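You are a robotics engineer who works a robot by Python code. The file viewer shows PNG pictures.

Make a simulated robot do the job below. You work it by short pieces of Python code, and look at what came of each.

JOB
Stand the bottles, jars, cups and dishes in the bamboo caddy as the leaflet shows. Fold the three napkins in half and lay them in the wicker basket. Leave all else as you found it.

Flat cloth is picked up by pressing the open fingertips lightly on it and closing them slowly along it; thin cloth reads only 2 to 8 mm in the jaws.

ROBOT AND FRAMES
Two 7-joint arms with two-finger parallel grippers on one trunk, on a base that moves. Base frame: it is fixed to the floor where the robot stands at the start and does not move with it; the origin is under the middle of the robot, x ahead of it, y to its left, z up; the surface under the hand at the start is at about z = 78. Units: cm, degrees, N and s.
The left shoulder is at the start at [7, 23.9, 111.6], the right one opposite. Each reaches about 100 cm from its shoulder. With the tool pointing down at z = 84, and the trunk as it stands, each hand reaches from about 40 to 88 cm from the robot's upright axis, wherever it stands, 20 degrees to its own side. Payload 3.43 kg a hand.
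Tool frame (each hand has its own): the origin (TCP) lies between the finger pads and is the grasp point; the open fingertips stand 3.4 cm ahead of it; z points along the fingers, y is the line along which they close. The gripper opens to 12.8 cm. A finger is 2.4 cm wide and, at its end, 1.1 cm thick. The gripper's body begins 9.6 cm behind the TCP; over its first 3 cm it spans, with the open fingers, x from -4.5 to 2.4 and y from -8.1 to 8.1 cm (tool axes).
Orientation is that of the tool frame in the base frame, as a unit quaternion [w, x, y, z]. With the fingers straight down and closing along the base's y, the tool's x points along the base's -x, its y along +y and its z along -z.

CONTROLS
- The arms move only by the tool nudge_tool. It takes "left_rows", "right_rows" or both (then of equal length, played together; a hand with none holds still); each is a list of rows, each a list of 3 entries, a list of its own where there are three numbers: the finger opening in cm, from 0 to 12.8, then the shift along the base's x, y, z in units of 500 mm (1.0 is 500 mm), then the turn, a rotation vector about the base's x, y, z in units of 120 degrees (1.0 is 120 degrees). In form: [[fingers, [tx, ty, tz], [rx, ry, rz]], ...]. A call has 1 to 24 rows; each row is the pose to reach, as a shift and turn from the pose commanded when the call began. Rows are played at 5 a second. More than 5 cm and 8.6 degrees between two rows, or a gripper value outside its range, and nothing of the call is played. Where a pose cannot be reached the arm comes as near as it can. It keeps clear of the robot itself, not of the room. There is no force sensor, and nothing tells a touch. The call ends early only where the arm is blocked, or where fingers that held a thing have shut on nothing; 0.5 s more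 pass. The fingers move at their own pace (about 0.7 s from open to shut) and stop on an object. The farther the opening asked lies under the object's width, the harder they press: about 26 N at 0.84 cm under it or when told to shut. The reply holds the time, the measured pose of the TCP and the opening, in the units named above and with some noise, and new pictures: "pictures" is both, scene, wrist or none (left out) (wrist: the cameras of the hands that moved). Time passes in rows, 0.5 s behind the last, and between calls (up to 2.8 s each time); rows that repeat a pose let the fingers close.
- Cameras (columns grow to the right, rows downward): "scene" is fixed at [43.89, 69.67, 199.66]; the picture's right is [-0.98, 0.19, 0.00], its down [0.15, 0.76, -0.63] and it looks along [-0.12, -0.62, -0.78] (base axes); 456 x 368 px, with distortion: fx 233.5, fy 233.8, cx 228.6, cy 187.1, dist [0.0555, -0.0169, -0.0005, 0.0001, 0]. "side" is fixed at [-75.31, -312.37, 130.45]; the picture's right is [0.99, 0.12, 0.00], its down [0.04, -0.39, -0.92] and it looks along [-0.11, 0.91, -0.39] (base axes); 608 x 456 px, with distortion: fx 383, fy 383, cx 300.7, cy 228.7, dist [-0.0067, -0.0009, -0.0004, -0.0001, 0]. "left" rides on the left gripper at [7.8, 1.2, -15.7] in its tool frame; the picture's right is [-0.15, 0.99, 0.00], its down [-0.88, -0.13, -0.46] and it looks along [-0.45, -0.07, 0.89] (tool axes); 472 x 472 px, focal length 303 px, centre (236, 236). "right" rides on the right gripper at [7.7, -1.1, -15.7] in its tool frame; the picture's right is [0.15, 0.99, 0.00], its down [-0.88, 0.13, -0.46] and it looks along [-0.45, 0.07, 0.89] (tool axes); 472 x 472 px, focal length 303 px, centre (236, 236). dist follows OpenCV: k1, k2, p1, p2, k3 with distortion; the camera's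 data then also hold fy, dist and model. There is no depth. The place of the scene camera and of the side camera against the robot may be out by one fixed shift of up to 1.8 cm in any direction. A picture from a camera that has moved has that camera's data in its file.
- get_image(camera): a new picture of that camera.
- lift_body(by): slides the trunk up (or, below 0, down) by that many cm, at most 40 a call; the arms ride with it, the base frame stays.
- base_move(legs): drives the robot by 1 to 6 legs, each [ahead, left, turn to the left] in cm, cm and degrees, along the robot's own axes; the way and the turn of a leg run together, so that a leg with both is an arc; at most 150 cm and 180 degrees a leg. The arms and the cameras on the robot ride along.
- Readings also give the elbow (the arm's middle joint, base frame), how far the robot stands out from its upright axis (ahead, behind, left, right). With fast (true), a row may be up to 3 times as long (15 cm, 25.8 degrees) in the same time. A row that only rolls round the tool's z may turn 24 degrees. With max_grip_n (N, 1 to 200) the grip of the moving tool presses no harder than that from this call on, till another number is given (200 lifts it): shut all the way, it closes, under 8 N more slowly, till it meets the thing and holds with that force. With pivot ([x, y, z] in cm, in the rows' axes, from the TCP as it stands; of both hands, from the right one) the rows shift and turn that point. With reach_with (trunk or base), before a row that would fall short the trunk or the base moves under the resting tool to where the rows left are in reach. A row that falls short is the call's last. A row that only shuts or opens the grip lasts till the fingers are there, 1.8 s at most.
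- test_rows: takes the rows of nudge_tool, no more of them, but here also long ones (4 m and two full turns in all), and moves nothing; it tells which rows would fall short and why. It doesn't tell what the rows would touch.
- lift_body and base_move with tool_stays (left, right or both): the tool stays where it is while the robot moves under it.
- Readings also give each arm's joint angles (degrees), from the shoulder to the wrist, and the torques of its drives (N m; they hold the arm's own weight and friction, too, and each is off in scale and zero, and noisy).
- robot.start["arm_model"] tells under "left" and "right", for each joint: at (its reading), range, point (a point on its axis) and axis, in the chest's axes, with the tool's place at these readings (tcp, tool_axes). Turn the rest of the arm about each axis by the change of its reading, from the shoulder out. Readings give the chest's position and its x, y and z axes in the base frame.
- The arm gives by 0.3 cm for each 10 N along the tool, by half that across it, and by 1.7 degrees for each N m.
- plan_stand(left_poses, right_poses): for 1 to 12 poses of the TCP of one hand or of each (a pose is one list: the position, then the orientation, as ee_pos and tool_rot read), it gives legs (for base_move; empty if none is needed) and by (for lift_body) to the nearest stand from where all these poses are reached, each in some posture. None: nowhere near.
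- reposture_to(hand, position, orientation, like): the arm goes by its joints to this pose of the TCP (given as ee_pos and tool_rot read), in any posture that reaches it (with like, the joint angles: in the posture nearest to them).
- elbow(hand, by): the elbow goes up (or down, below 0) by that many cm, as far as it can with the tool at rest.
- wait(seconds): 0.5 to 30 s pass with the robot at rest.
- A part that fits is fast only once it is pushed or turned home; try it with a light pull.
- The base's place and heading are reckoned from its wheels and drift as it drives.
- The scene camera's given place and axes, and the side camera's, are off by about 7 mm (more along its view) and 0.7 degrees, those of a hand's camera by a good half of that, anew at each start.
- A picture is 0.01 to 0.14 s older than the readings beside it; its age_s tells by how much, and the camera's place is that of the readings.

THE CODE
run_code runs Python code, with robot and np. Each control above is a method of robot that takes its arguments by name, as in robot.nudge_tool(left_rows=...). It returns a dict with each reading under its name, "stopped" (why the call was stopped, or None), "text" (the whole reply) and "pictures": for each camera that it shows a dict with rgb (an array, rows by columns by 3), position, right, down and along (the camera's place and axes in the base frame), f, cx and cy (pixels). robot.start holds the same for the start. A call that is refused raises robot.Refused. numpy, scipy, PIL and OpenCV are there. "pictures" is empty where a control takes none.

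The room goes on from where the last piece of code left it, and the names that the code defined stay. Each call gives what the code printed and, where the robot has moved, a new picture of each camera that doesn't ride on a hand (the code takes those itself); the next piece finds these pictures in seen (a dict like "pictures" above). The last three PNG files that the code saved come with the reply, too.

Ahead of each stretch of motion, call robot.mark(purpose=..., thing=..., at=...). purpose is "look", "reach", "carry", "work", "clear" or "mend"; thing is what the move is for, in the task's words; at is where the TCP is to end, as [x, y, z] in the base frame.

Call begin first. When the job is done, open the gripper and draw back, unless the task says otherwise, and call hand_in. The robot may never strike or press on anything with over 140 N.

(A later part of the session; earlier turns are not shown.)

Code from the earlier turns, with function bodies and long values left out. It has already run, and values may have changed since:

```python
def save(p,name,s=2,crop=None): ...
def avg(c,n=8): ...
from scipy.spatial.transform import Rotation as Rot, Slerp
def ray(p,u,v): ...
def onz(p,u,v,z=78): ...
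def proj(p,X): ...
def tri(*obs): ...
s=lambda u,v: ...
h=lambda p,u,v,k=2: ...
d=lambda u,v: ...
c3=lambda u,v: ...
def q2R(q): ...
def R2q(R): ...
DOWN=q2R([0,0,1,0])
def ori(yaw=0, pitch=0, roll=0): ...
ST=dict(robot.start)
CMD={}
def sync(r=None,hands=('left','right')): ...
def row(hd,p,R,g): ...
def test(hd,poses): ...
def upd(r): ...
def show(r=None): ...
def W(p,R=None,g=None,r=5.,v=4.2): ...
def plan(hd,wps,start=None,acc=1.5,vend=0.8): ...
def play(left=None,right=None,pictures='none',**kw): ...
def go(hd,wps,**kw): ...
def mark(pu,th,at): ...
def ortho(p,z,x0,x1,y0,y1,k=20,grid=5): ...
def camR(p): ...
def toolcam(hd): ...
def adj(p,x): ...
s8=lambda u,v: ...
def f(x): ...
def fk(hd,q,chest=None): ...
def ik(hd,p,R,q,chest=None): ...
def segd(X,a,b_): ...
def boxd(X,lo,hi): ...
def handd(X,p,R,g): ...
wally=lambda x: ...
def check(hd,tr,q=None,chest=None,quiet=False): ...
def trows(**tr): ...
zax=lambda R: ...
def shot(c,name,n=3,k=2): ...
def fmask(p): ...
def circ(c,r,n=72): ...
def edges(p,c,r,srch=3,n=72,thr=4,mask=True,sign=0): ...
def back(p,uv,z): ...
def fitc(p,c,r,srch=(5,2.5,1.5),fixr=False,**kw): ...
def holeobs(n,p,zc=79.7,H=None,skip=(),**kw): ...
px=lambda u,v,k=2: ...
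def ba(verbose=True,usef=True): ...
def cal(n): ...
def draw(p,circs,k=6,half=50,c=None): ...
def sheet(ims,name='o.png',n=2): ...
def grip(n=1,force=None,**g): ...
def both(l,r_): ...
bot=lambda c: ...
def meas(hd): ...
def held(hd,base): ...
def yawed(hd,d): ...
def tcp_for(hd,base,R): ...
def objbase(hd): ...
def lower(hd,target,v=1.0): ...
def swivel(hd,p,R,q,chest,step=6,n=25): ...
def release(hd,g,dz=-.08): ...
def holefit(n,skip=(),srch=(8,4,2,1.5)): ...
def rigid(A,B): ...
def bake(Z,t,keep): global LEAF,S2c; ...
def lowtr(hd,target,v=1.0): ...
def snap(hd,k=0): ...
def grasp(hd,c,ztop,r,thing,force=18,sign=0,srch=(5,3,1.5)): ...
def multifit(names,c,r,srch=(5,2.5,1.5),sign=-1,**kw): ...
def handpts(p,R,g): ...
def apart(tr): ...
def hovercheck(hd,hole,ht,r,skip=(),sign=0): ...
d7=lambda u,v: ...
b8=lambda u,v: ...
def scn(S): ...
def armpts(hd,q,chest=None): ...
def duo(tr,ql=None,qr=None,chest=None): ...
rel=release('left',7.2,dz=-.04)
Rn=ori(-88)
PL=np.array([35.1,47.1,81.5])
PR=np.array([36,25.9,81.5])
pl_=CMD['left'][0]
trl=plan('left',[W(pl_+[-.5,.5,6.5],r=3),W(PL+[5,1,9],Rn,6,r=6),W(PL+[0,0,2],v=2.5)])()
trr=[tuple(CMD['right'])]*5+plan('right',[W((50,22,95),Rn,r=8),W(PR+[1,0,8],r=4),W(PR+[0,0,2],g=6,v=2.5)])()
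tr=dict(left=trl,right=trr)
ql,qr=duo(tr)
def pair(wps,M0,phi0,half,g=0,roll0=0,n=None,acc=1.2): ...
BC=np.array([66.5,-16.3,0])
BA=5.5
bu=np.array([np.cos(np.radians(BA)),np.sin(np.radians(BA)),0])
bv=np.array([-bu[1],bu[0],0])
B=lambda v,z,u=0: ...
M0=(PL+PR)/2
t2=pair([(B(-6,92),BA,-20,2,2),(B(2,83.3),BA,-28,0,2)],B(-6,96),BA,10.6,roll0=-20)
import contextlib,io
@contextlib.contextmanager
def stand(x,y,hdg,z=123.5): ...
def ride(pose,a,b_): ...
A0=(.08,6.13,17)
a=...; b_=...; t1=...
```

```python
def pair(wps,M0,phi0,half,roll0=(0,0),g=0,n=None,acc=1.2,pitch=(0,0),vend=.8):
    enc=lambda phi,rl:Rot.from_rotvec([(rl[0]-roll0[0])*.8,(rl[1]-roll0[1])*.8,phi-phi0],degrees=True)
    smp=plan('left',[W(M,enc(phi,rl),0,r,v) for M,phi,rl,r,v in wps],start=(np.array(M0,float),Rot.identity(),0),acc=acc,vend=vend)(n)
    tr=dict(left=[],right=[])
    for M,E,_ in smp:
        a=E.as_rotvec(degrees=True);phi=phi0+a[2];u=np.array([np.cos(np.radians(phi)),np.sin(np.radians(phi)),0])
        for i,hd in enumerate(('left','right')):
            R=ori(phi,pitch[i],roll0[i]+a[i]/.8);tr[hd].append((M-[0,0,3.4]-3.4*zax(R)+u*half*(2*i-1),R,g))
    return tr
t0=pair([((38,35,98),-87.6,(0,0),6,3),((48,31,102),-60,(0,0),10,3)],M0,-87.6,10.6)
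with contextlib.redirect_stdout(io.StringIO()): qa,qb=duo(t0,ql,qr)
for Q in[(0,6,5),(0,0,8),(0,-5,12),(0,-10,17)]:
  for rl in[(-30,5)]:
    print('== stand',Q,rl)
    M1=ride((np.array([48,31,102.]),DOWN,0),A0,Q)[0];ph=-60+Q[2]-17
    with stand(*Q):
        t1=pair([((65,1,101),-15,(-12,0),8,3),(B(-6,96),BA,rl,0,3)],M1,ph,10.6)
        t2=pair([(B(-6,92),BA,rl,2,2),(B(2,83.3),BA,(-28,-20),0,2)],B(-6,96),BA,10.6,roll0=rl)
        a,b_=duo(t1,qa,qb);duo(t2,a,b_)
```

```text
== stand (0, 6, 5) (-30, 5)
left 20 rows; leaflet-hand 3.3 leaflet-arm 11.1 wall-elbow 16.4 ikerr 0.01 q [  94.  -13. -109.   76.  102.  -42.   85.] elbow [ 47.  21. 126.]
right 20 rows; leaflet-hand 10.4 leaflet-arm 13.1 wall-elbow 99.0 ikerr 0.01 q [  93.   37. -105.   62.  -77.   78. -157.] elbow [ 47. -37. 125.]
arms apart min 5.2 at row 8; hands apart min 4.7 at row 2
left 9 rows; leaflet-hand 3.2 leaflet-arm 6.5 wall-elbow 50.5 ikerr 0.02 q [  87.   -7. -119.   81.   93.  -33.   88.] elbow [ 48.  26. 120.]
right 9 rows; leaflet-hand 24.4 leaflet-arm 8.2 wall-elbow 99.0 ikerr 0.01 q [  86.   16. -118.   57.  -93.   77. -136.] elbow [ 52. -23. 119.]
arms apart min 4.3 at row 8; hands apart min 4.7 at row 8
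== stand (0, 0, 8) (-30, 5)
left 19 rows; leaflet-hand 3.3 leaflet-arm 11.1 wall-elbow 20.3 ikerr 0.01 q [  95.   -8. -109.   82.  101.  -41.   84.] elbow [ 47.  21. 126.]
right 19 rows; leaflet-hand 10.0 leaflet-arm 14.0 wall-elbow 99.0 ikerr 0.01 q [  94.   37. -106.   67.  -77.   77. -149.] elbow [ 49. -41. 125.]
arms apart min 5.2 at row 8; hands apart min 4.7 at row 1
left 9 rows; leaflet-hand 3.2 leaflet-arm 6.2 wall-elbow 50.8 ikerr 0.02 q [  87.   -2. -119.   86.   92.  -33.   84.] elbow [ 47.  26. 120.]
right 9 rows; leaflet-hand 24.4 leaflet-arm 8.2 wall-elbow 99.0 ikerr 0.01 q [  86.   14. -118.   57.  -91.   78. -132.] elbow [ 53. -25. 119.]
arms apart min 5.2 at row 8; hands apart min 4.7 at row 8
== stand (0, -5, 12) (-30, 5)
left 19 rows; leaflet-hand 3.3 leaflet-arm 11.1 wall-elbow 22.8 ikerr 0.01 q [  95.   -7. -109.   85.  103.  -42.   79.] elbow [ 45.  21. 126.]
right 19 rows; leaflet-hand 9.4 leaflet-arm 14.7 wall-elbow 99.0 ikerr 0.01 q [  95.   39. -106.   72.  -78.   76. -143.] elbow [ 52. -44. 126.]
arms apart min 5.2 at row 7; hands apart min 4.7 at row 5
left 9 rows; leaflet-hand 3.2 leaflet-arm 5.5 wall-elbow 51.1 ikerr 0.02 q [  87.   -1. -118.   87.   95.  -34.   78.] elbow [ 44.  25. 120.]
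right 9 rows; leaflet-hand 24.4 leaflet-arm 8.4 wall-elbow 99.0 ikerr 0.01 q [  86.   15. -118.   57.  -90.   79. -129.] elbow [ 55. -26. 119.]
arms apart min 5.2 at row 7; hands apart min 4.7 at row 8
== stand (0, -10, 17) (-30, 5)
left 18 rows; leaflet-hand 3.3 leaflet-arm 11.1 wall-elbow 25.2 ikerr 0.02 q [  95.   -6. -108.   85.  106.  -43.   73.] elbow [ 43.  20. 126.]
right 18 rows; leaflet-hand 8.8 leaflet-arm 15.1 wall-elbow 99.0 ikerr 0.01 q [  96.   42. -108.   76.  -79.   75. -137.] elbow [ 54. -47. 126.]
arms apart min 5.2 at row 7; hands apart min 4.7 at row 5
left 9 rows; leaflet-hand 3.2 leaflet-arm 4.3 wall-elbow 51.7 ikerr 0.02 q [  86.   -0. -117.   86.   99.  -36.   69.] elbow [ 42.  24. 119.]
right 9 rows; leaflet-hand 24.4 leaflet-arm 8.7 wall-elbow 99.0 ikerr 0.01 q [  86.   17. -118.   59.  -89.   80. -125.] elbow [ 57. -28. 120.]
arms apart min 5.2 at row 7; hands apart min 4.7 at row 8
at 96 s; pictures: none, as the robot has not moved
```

```python
trl=plan('left',[W(pl_+[-.5,.5,6.5],r=3),W(PL+[5,1,9],Rn,6,r=6),W(PL+[0,0,2.5],v=2.5,r=1),W(PL+[0,0,.5],v=1)],vend=.4)()
trr=[tuple(CMD['right'])]*4+plan('right',[W((50,21,95),Rn,r=8),W(PR+[1,0,8],r=4),W(PR+[0,0,2.5],g=6,v=2.5,r=1),W(PR+[0,0,.5],v=1)],vend=.4)()
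tr=dict(left=trl,right=trr);duo(tr)
mark('reach','yellow napkin',PR);play(**tr)
print(ST['left_joint torques'],ST['right_joint torques'])
nL=snap('left',2);nR=snap('right',2)
```

```text
left 14 rows; leaflet-hand 20.1 leaflet-arm 22.2 wall-elbow 3.1 ikerr 0.02 q [  91.   53. -124.  124.   70.  -62.  -30.] elbow [ 17.  70. 122.]
right 17 rows; leaflet-hand 4.3 leaflet-arm 4.1 wall-elbow 73.9 ikerr 0.02 q [  94.   -4. -124.  110.  -99.   57.   42.] elbow [ 53.   3. 124.]
arms apart min 4.7 at row 13; hands apart min 4.7 at row 15
left at [35.12, 47.14, 81.97] err [ 0.02  0.04 -0.03] 0.4 open 6.21 elbow [17.0, 70.5, 122.3] chest z 123.36 t 100.6
right at [35.99, 25.9, 82.0] err [-0.01  0.    0.  ] 0.2 open 6.1 elbow [53.0, 3.2, 124.3] chest z 123.36 t 100.6
[19.95, 1.25, 8.93, 1.73, 0.12, -0.28, 0.14] [23.36, -0.3, 9.55, 0.39, -0.68, 0.8, -0.16]
at 101 s; pictures: scene, side, L54.png, R55.png
```

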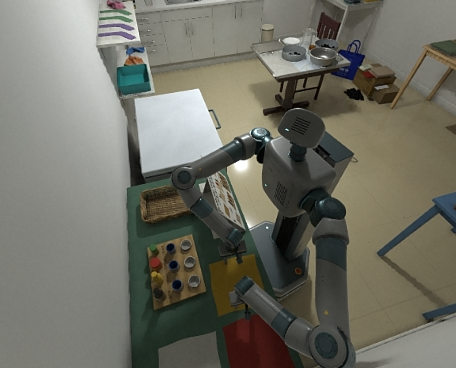

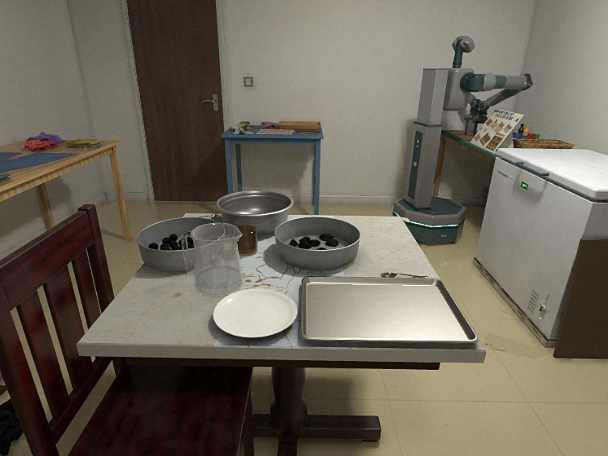

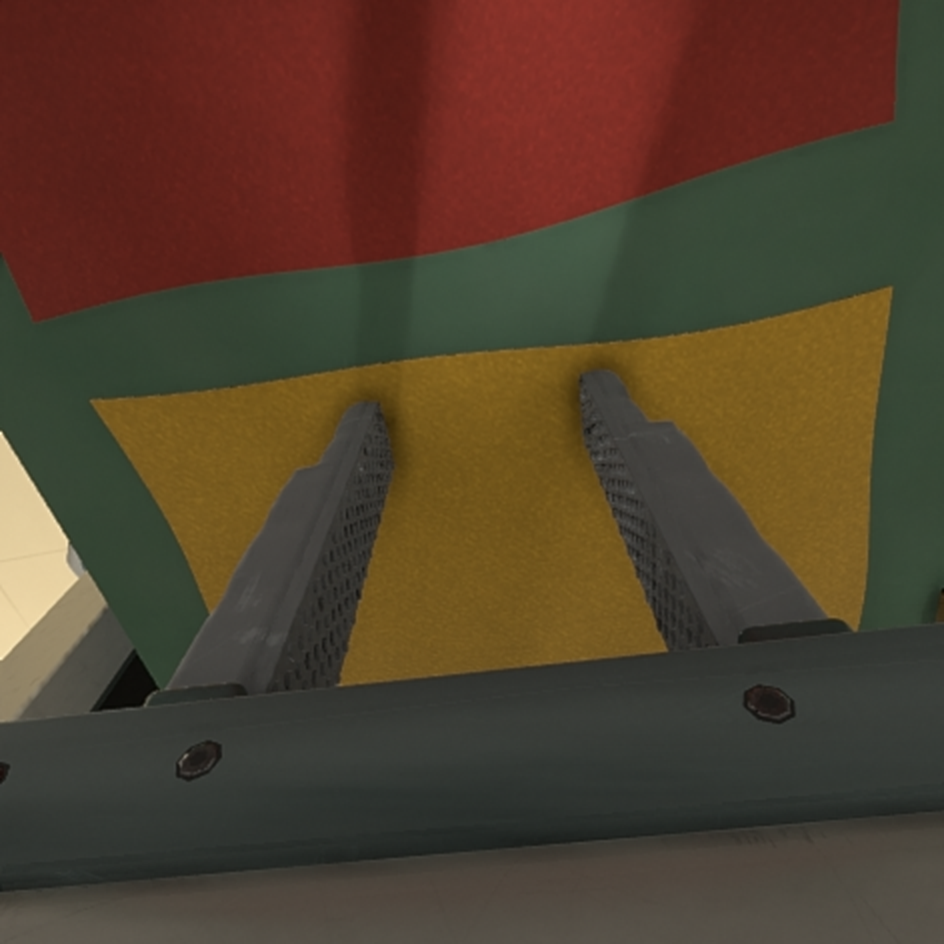

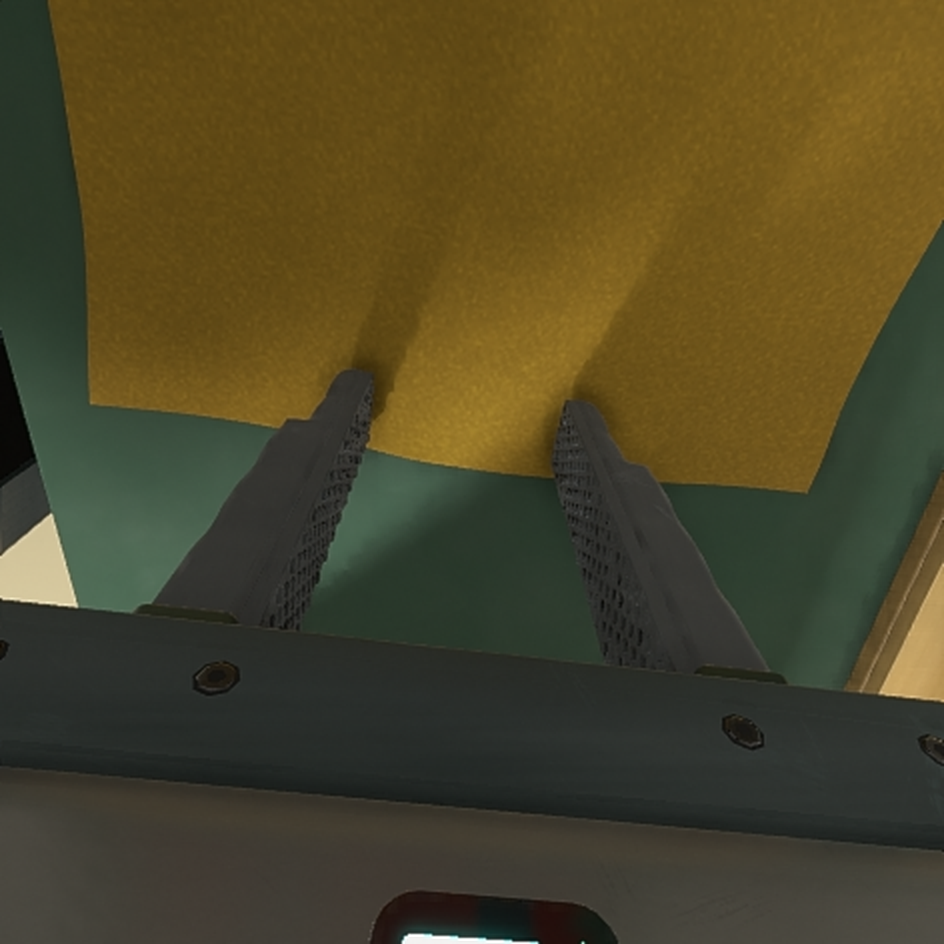

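```python
def fz(hd,t0):
    P_,R_,pts,ax=fk(hd,ST[hd+'_joint angles']);J=np.cross(ax,P_-pts)[:,2]/100;dt=np.array(ST[hd+'_joint torques'])-t0
    return -float(J@dt/(J@J))
TQ={hd:np.array(ST[hd+'_joint torques']) for hd in CMD}
def press(z,hands=('left','right'),n=3):
    tr={hd:[(CMD[hd][0]+[0,0,(z[hd] if isinstance(z,dict) else z)-CMD[hd][0][2]]*np.full(3,(i+1)/n),CMD[hd][1],CMD[hd][2]) for i in range(n)] for hd in hands}
    play(**tr)
    for hd in hands: print(hd,'force est %.1f'%fz(hd,TQ[hd]))
mark('work','yellow napkin',PR)
press(81.3)
```

```text
left at [35.13, 47.12, 81.6] err [0.03 0.02 0.3 ] 0.3 open 5.94 elbow [17.1, 70.4, 122.0] chest z 123.36 t 102.5
right at [35.93, 25.87, 81.53] err [-0.07 -0.03  0.23] 0.1 open 6.04 elbow [52.9, 3.3, 123.8] chest z 123.36 t 102.5
left force est 5.6
right force est 8.6
at 102 s; pictures: scene, side
```

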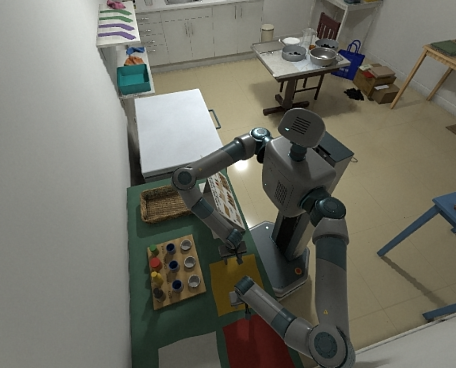

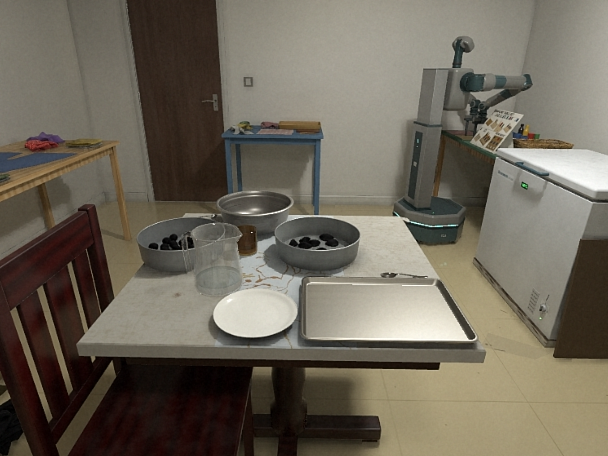

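```python
def pinch(hands=('left','right'),force=25):
    gs=[5.4,4.8,4.2,3.6,3.0,2.4,1.8,1.2,0,0]
    return play(**{hd:[(CMD[hd][0],CMD[hd][1],g) for g in gs] for hd in hands},max_grip_n=force)
pinch()
nL=snap('left',2);nR=snap('right',2)
```

```text
left at [34.97, 47.02, 81.6] err [-0.13 -0.08  0.3 ] 0.3 open 0.55 elbow [17.2, 70.4, 121.9] chest z 123.36 t 109.8
right at [35.89, 25.91, 81.53] err [-0.11  0.01  0.23] 0.3 open 0.4 elbow [52.9, 3.4, 123.8] chest z 123.36 t 109.8
at 110 s; pictures: scene, side, L56.png, R57.png
```

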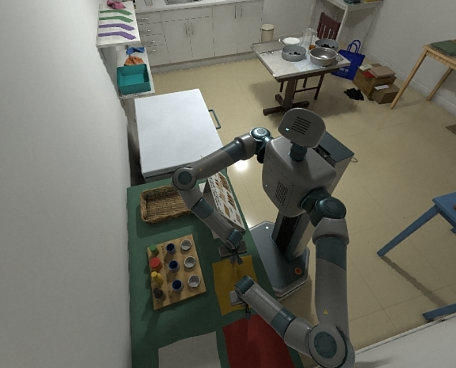

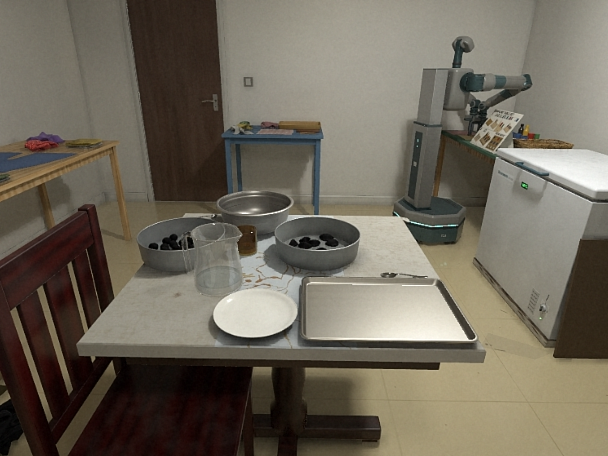

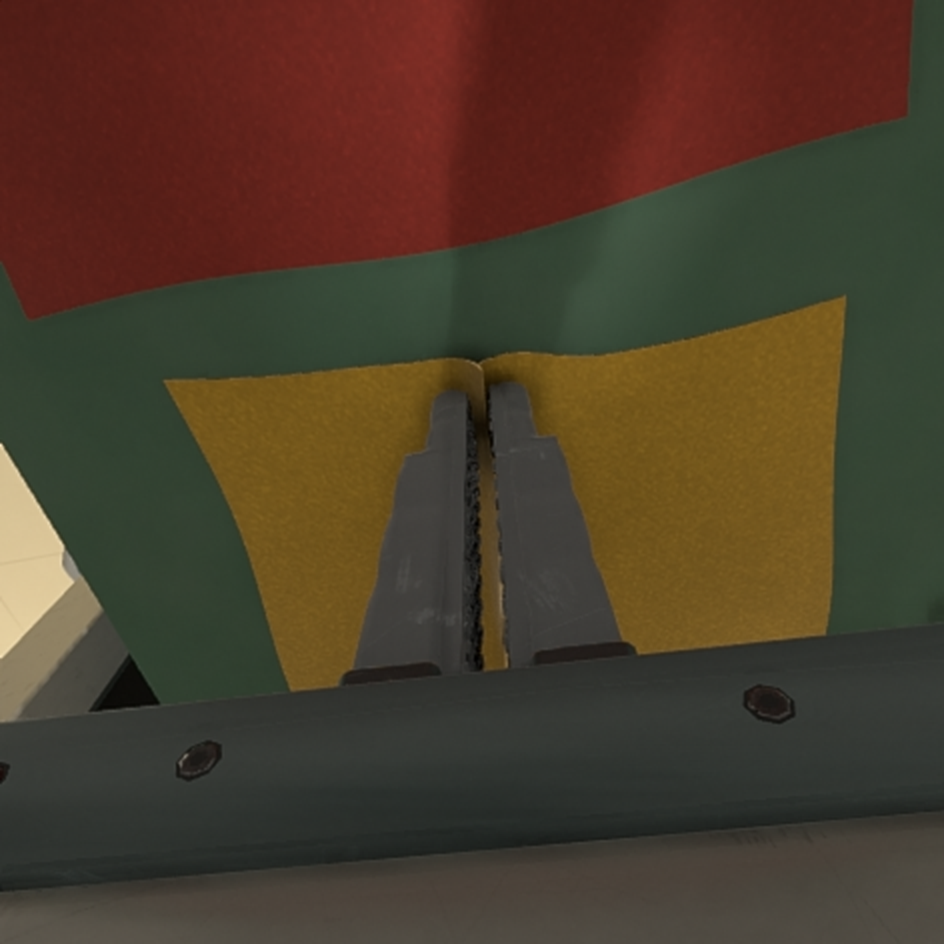

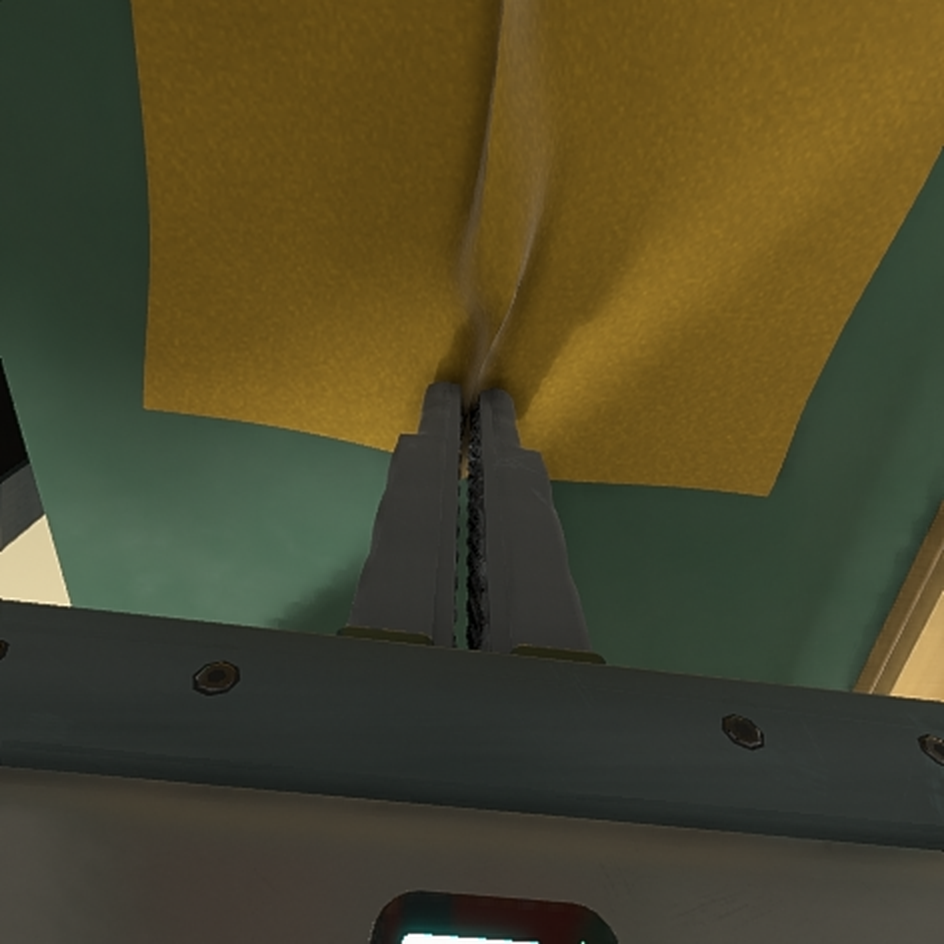

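```python
pl,pr=cal(nL),cal(nR)
print(onz(*h(pl,165,380),78.2),onz(*h(pl,847,296),78.2),onz(*h(pr,145,409),78.2),onz(*h(pr,769,495),78.2))
def pairstate():
    a,b_=CMD['left'][0]+3.4*zax(CMD['left'][1]),CMD['right'][0]+3.4*zax(CMD['right'][1]);d=b_-a
    return (a+b_)/2+[0,0,3.4],np.degrees(np.arctan2(d[1],d[0])),np.linalg.norm(d[:2])/2
M0,ph0,half=pairstate();print(M0,ph0,half)
t0=pair([((36.5,35.5,97),ph0,(0,0),5,2.2),((48,31,102),-60,(0,0),10,2.5)],M0,ph0,half)
duo(t0);trows(**t0)
mark('work','yellow napkin',t0['right'][-1][0]);play(**t0)
nL=snap('left',2);nR=snap('right',2);save(avg('scene',4),'b.png',6,(140,200,300,350))
```

```text
[24.93 49.15 78.2 ] [46.19 49.65 78.2 ] [25.29 24.35 78.2 ] [47.22 24.99 78.2 ]
[35.55 36.5  81.3 ] -87.56909166295961 10.609547586961474
left 14 rows; leaflet-hand 22.6 leaflet-arm 29.7 wall-elbow 2.8 ikerr 0.02 q [ 110.   42. -113.  121.   98.  -75.   -2.] elbow [ 22.  66. 134.]
right 14 rows; leaflet-hand 7.1 leaflet-arm 4.3 wall-elbow 74.4 ikerr 0.02 q [ 107.   15. -110.  102.  -76.   72.  -22.] elbow [ 55. -11. 135.]
arms apart min 5.3 at row 13; hands apart min 4.7 at row 10
every row is in reach
left at [42.72, 40.19, 101.98] err [ 0.02  0.   -0.02] 0.3 open 0.2 elbow [22.4, 66.0, 134.3] chest z 123.5 t 113.1
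right at [53.27, 21.78, 101.95] err [-0.03 -0.03 -0.05] 0.4 open 0.21 elbow [55.0, -10.9, 135.5] chest z 123.5 t 113.1
at 114 s; pictures: scene, side, L58.png, R59.png, b.png
```

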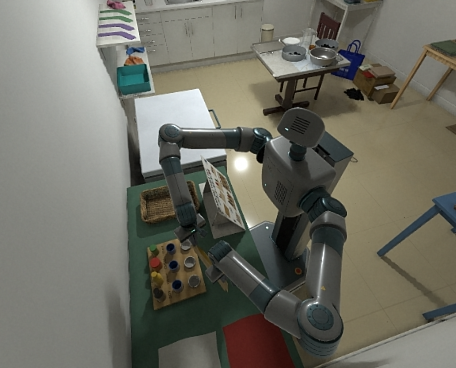

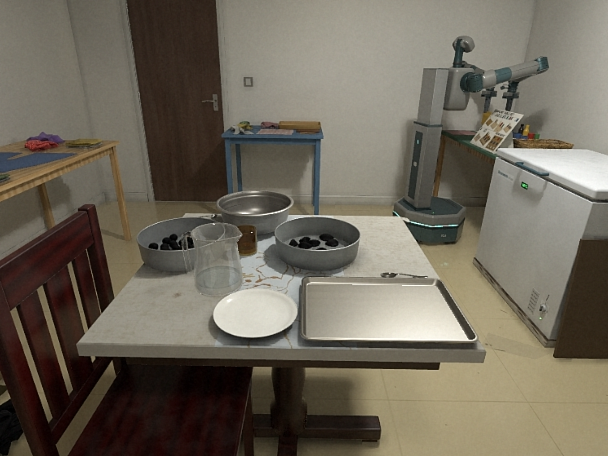

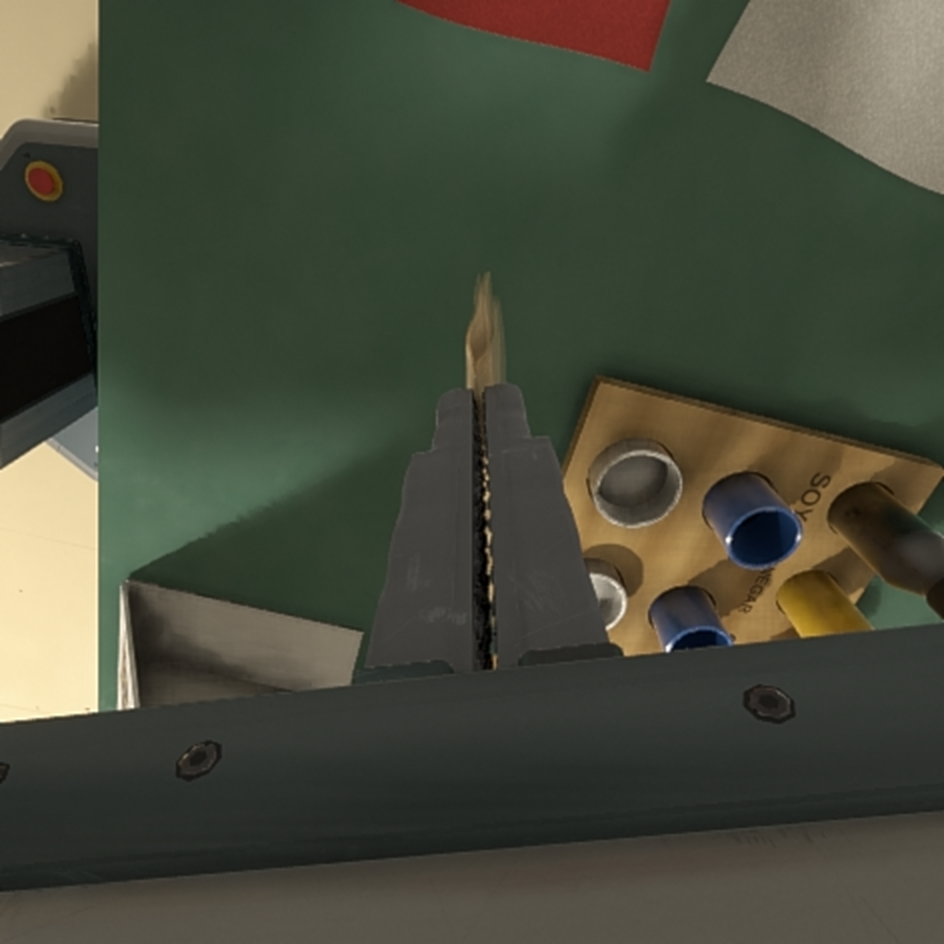

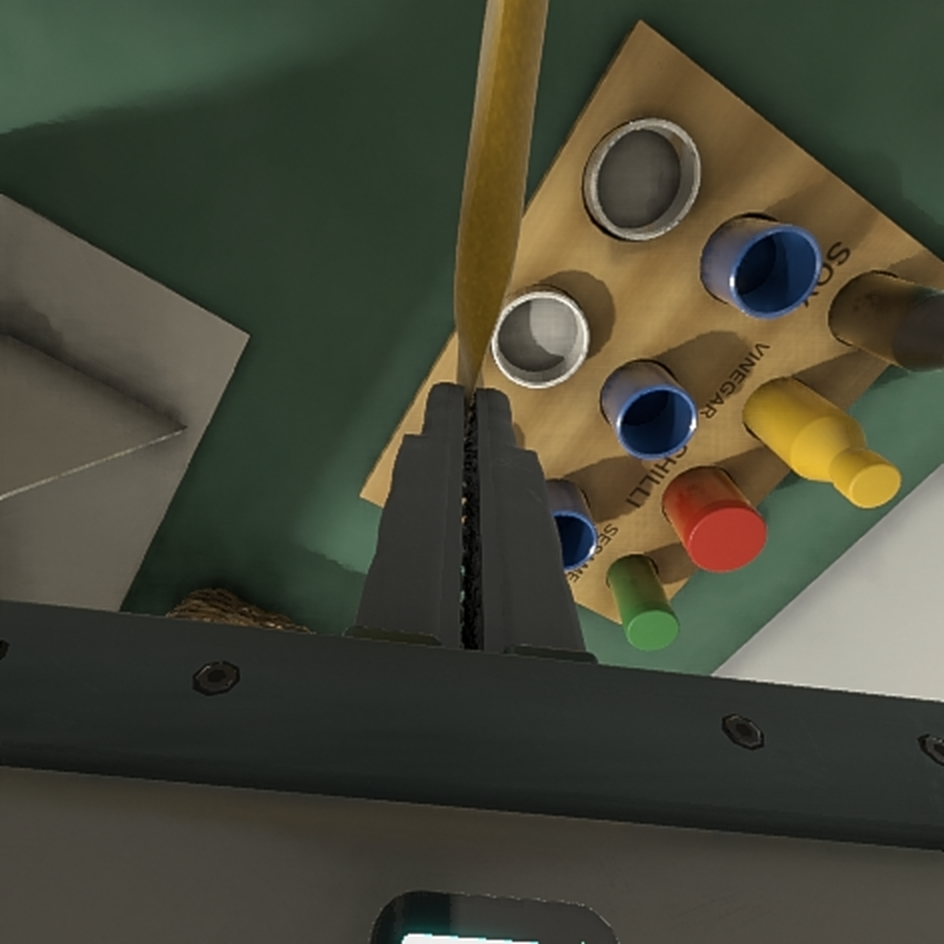

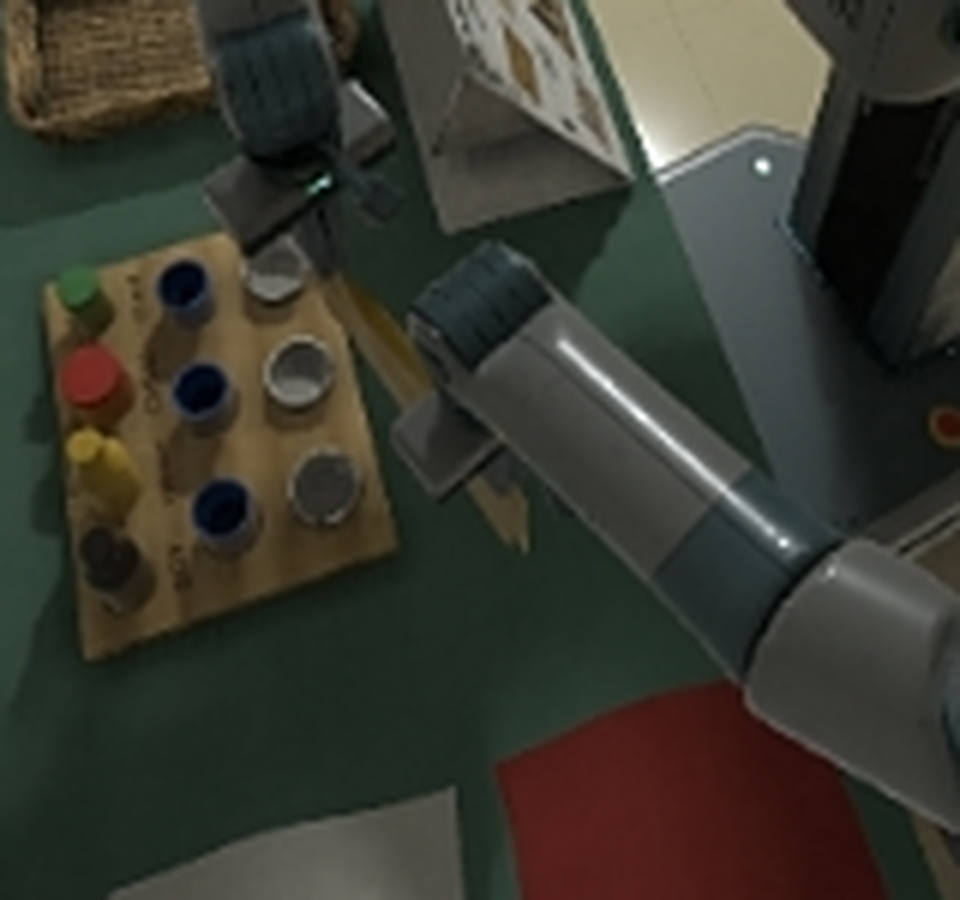

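```python
def basemove(legs):
    a=list(ST['robot x, y, heading']);old={hd:tuple(CMD[hd]) for hd in CMD}
    r=upd(robot.base_move(legs=legs));print(r['stopped'],r['robot x, y, heading'],r['left_elbow'],r['right_elbow'],r['left_opening'],r['right_opening']);sync()
mark('carry','yellow napkin',[55,8,102]);basemove([[-.4,-2,-12]])
M1,ph1,half1=pairstate();print(M1,ph1,half1)
RL=(-30,5)
t1=pair([((64,1,101),-15,(-12,0),8,2.8),(B(-6.5,95.5),BA,RL,0,2.5)],M1,ph1,half,vend=.4,acc=.7)
a,b_=duo(t1);trows(**t1)
```

```text
None [0.36, 4.15, 5.3] [34.1, 58.1, 134.3] [50.3, -23.8, 135.4] 0.2 0.21
[ 52.    18.51 102.  ] -71.94933658020824 10.611239398083857
left 23 rows; leaflet-hand 3.2 leaflet-arm 10.8 wall-elbow 18.1 ikerr 0.01 q [  94.  -11. -109.   78.  101.  -42.   85.] elbow [ 47.  21. 126.]
right 23 rows; leaflet-hand 10.1 leaflet-arm 13.0 wall-elbow 99.0 ikerr 0.02 q [  93.   36. -105.   63.  -77.   78. -155.] elbow [ 48. -39. 125.]
arms apart min 5.2 at row 9; hands apart min 4.7 at row 0
every row is in reach
at 116 s; pictures: scene, side
```

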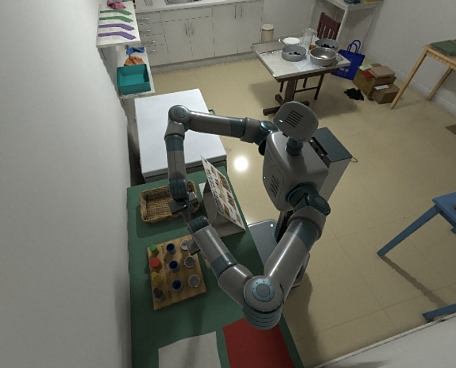

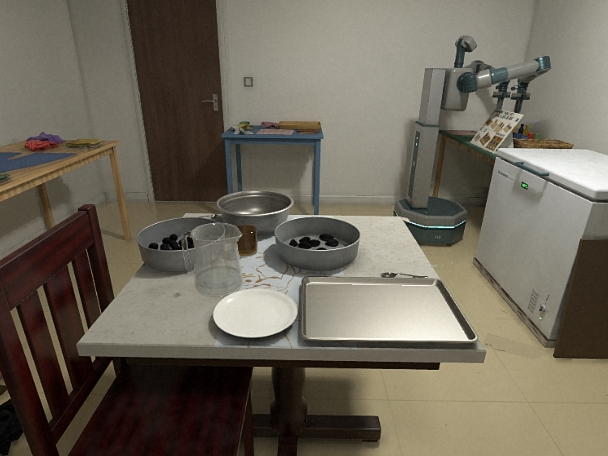

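```python
t1=pair([((64,1,102),-15,(-12,0),8,2.9),(B(0,101),BA,(-26,4),5,2.8),(B(-6.5,95.5),BA,RL,0,2.2)],M1,ph1,half,vend=.4,acc=.9)
a,b_=duo(t1)
mark('carry','yellow napkin',t1['right'][-1][0]);play(**t1)
nL=snap('left',2);nR=snap('right',2);save(avg('scene',4),'b.png',8,(125,150,245,260))
```

```text
left 23 rows; leaflet-hand 3.2 leaflet-arm 10.8 wall-elbow 18.1 ikerr 0.01 q [  95.  -11. -110.   78.  102.  -41.   85.] elbow [ 47.  21. 126.]
right 23 rows; leaflet-hand 10.2 leaflet-arm 13.0 wall-elbow 99.0 ikerr 0.01 q [  93.   36. -104.   63.  -78.   78. -155.] elbow [ 48. -39. 125.]
arms apart min 5.2 at row 9; hands apart min 4.7 at row 8
left at [56.39, -22.01, 95.06] err [-0.01  0.08  0.02] 0.3 open 0.2 elbow [47.1, 21.1, 126.3] chest z 123.57 t 122.3
right at [77.72, -21.99, 95.47] err [ 0.01  0.06 -0.02] 0.2 open 0.21 elbow [47.5, -38.8, 124.8] chest z 123.57 t 122.3
at 123 s; pictures: scene, side, L60.png, R61.png, b.png
```

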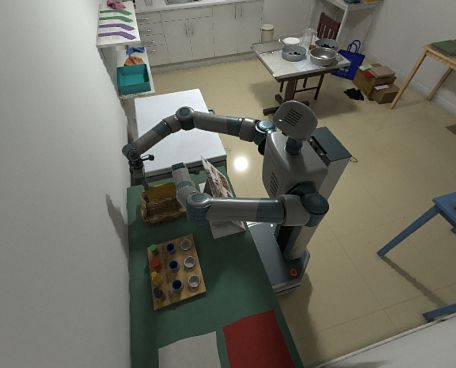

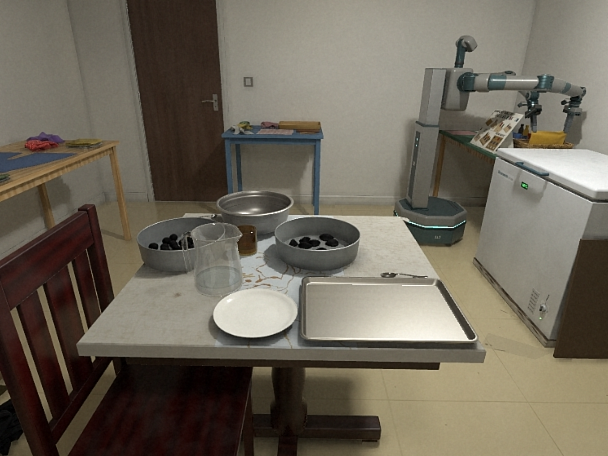

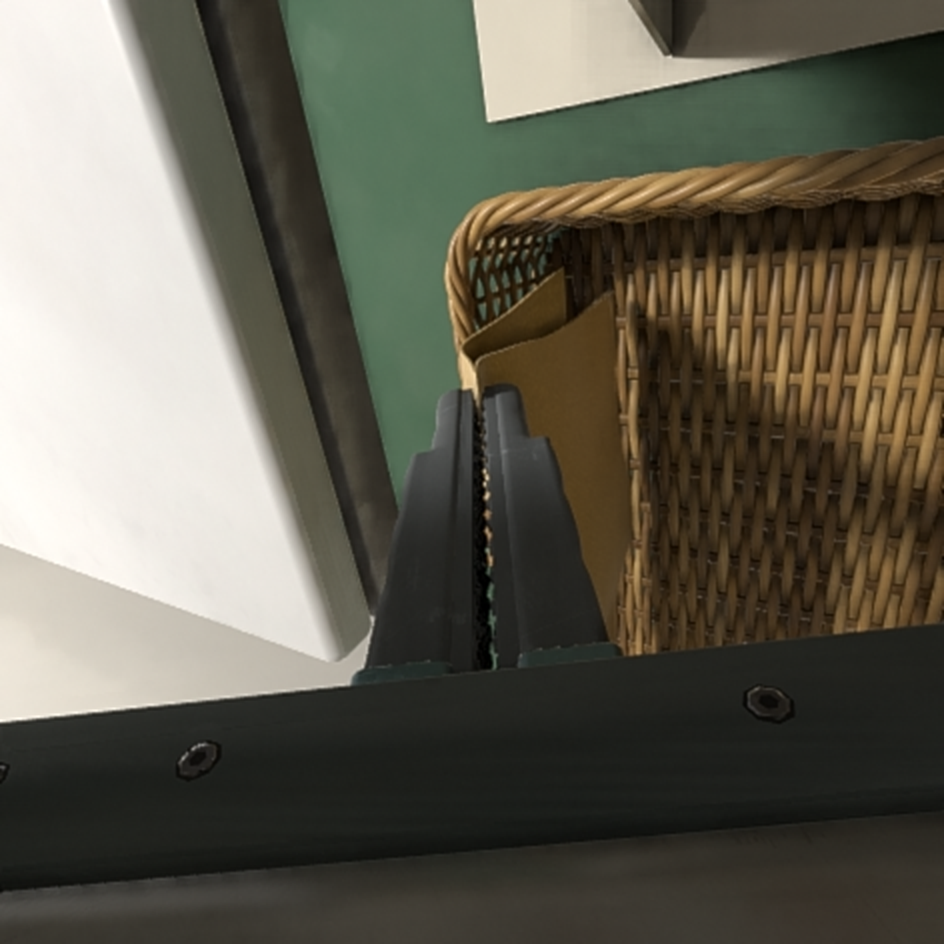

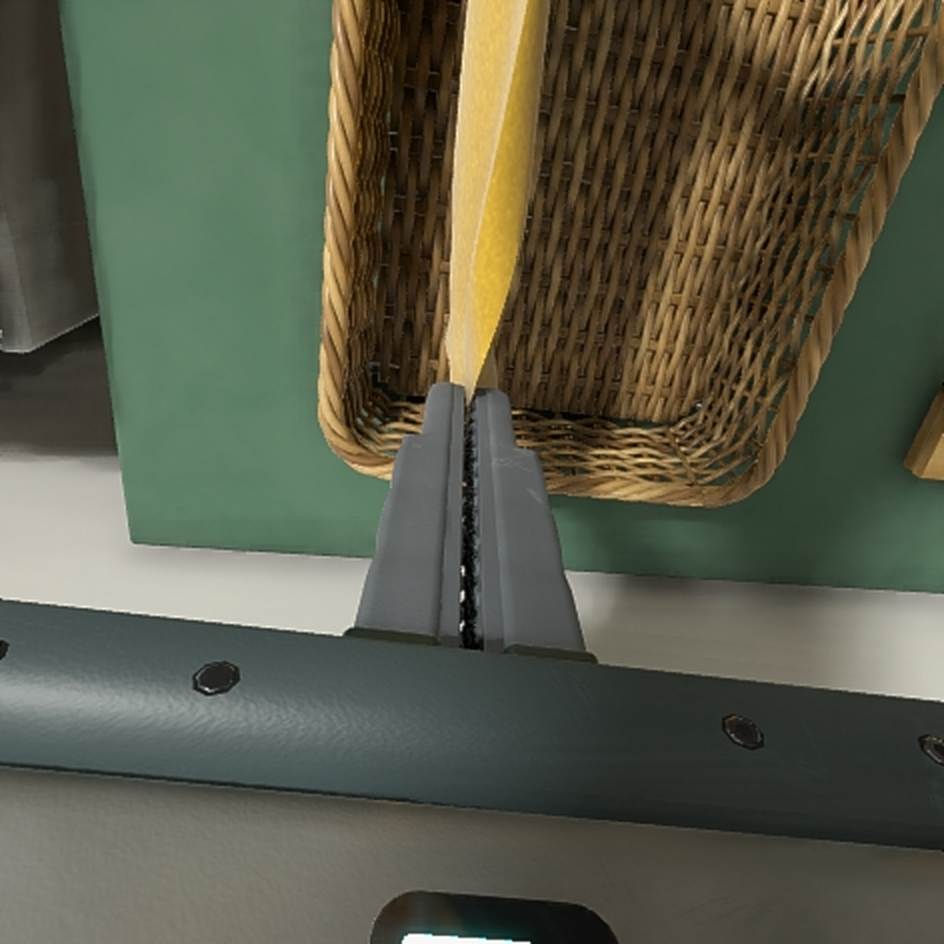

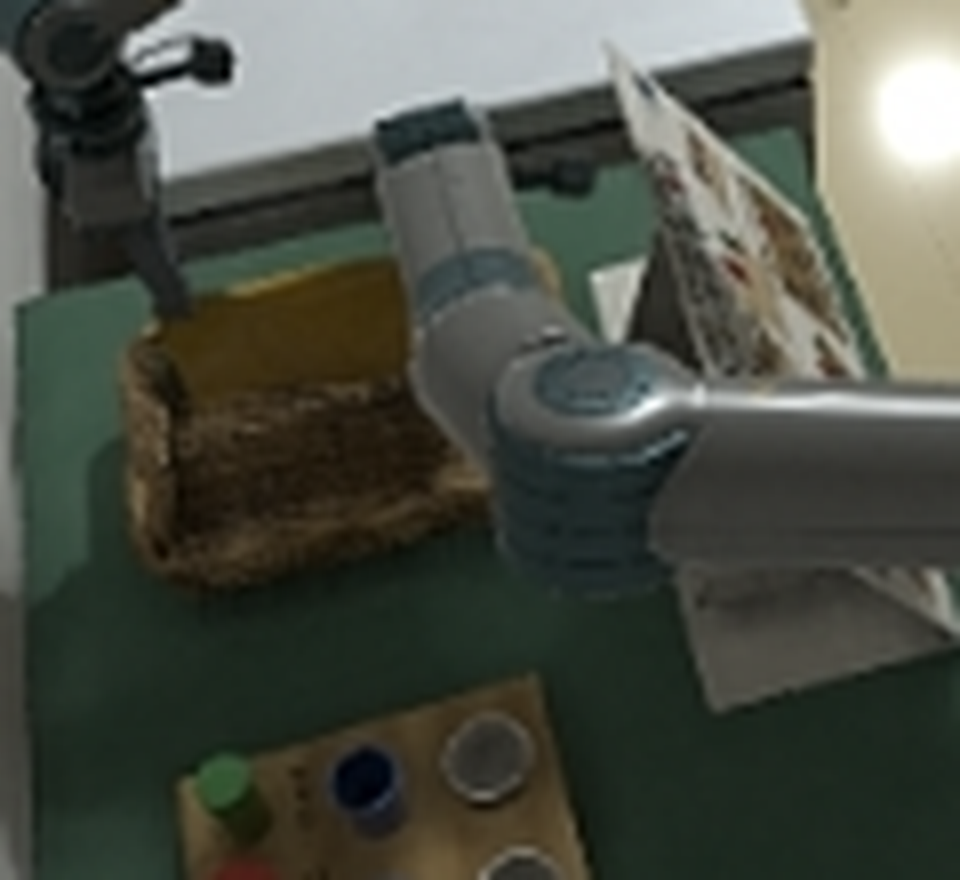

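```python
M2,ph2,_=pairstate();RE=(-25,-20)
t2=pair([(B(-7.5,93.4),BA,RL,1,1.2),(B(-5,91.2),BA,(-30,0),2,1.3),(B(-.3,86.4),BA,(-27,-12),2,1.5),(B(2.7,83.6),BA,RE,0,1.3)],M2,ph2,half,roll0=RL,vend=.4,acc=.6)
a,b_=duo(t2);trows(**t2)
mark('carry','yellow napkin',t2['right'][-1][0]);play(**t2)
nL=snap('left',2);nR=snap('right',2);save(avg('scene',4),'b.png',8,(125,150,245,260))
```

```text
left 13 rows; leaflet-hand 3.2 leaflet-arm 6.8 wall-elbow 51.4 ikerr 0.02 q [  89.   -5. -120.   84.   93.  -35.   88.] elbow [ 48.  25. 121.]
right 13 rows; leaflet-hand 24.4 leaflet-arm 8.0 wall-elbow 99.0 ikerr 0.02 q [  86.   14. -116.   57.  -93.   79. -135.] elbow [ 52. -23. 119.]
arms apart min 3.5 at row 12; hands apart min 4.7 at row 10
every row is in reach
left at [55.51, -13.13, 83.23] err [-0.03  0.07 -0.05] 0.1 open 0.2 elbow [47.7, 25.5, 121.7] chest z 123.52 t 126.0
right at [76.67, -11.4, 83.38] err [-0.02  0.04 -0.01] 0.1 open 0.21 elbow [51.9, -23.7, 119.4] chest z 123.52 t 126.0
at 126 s; pictures: scene, side, L62.png, R63.png, b.png
```

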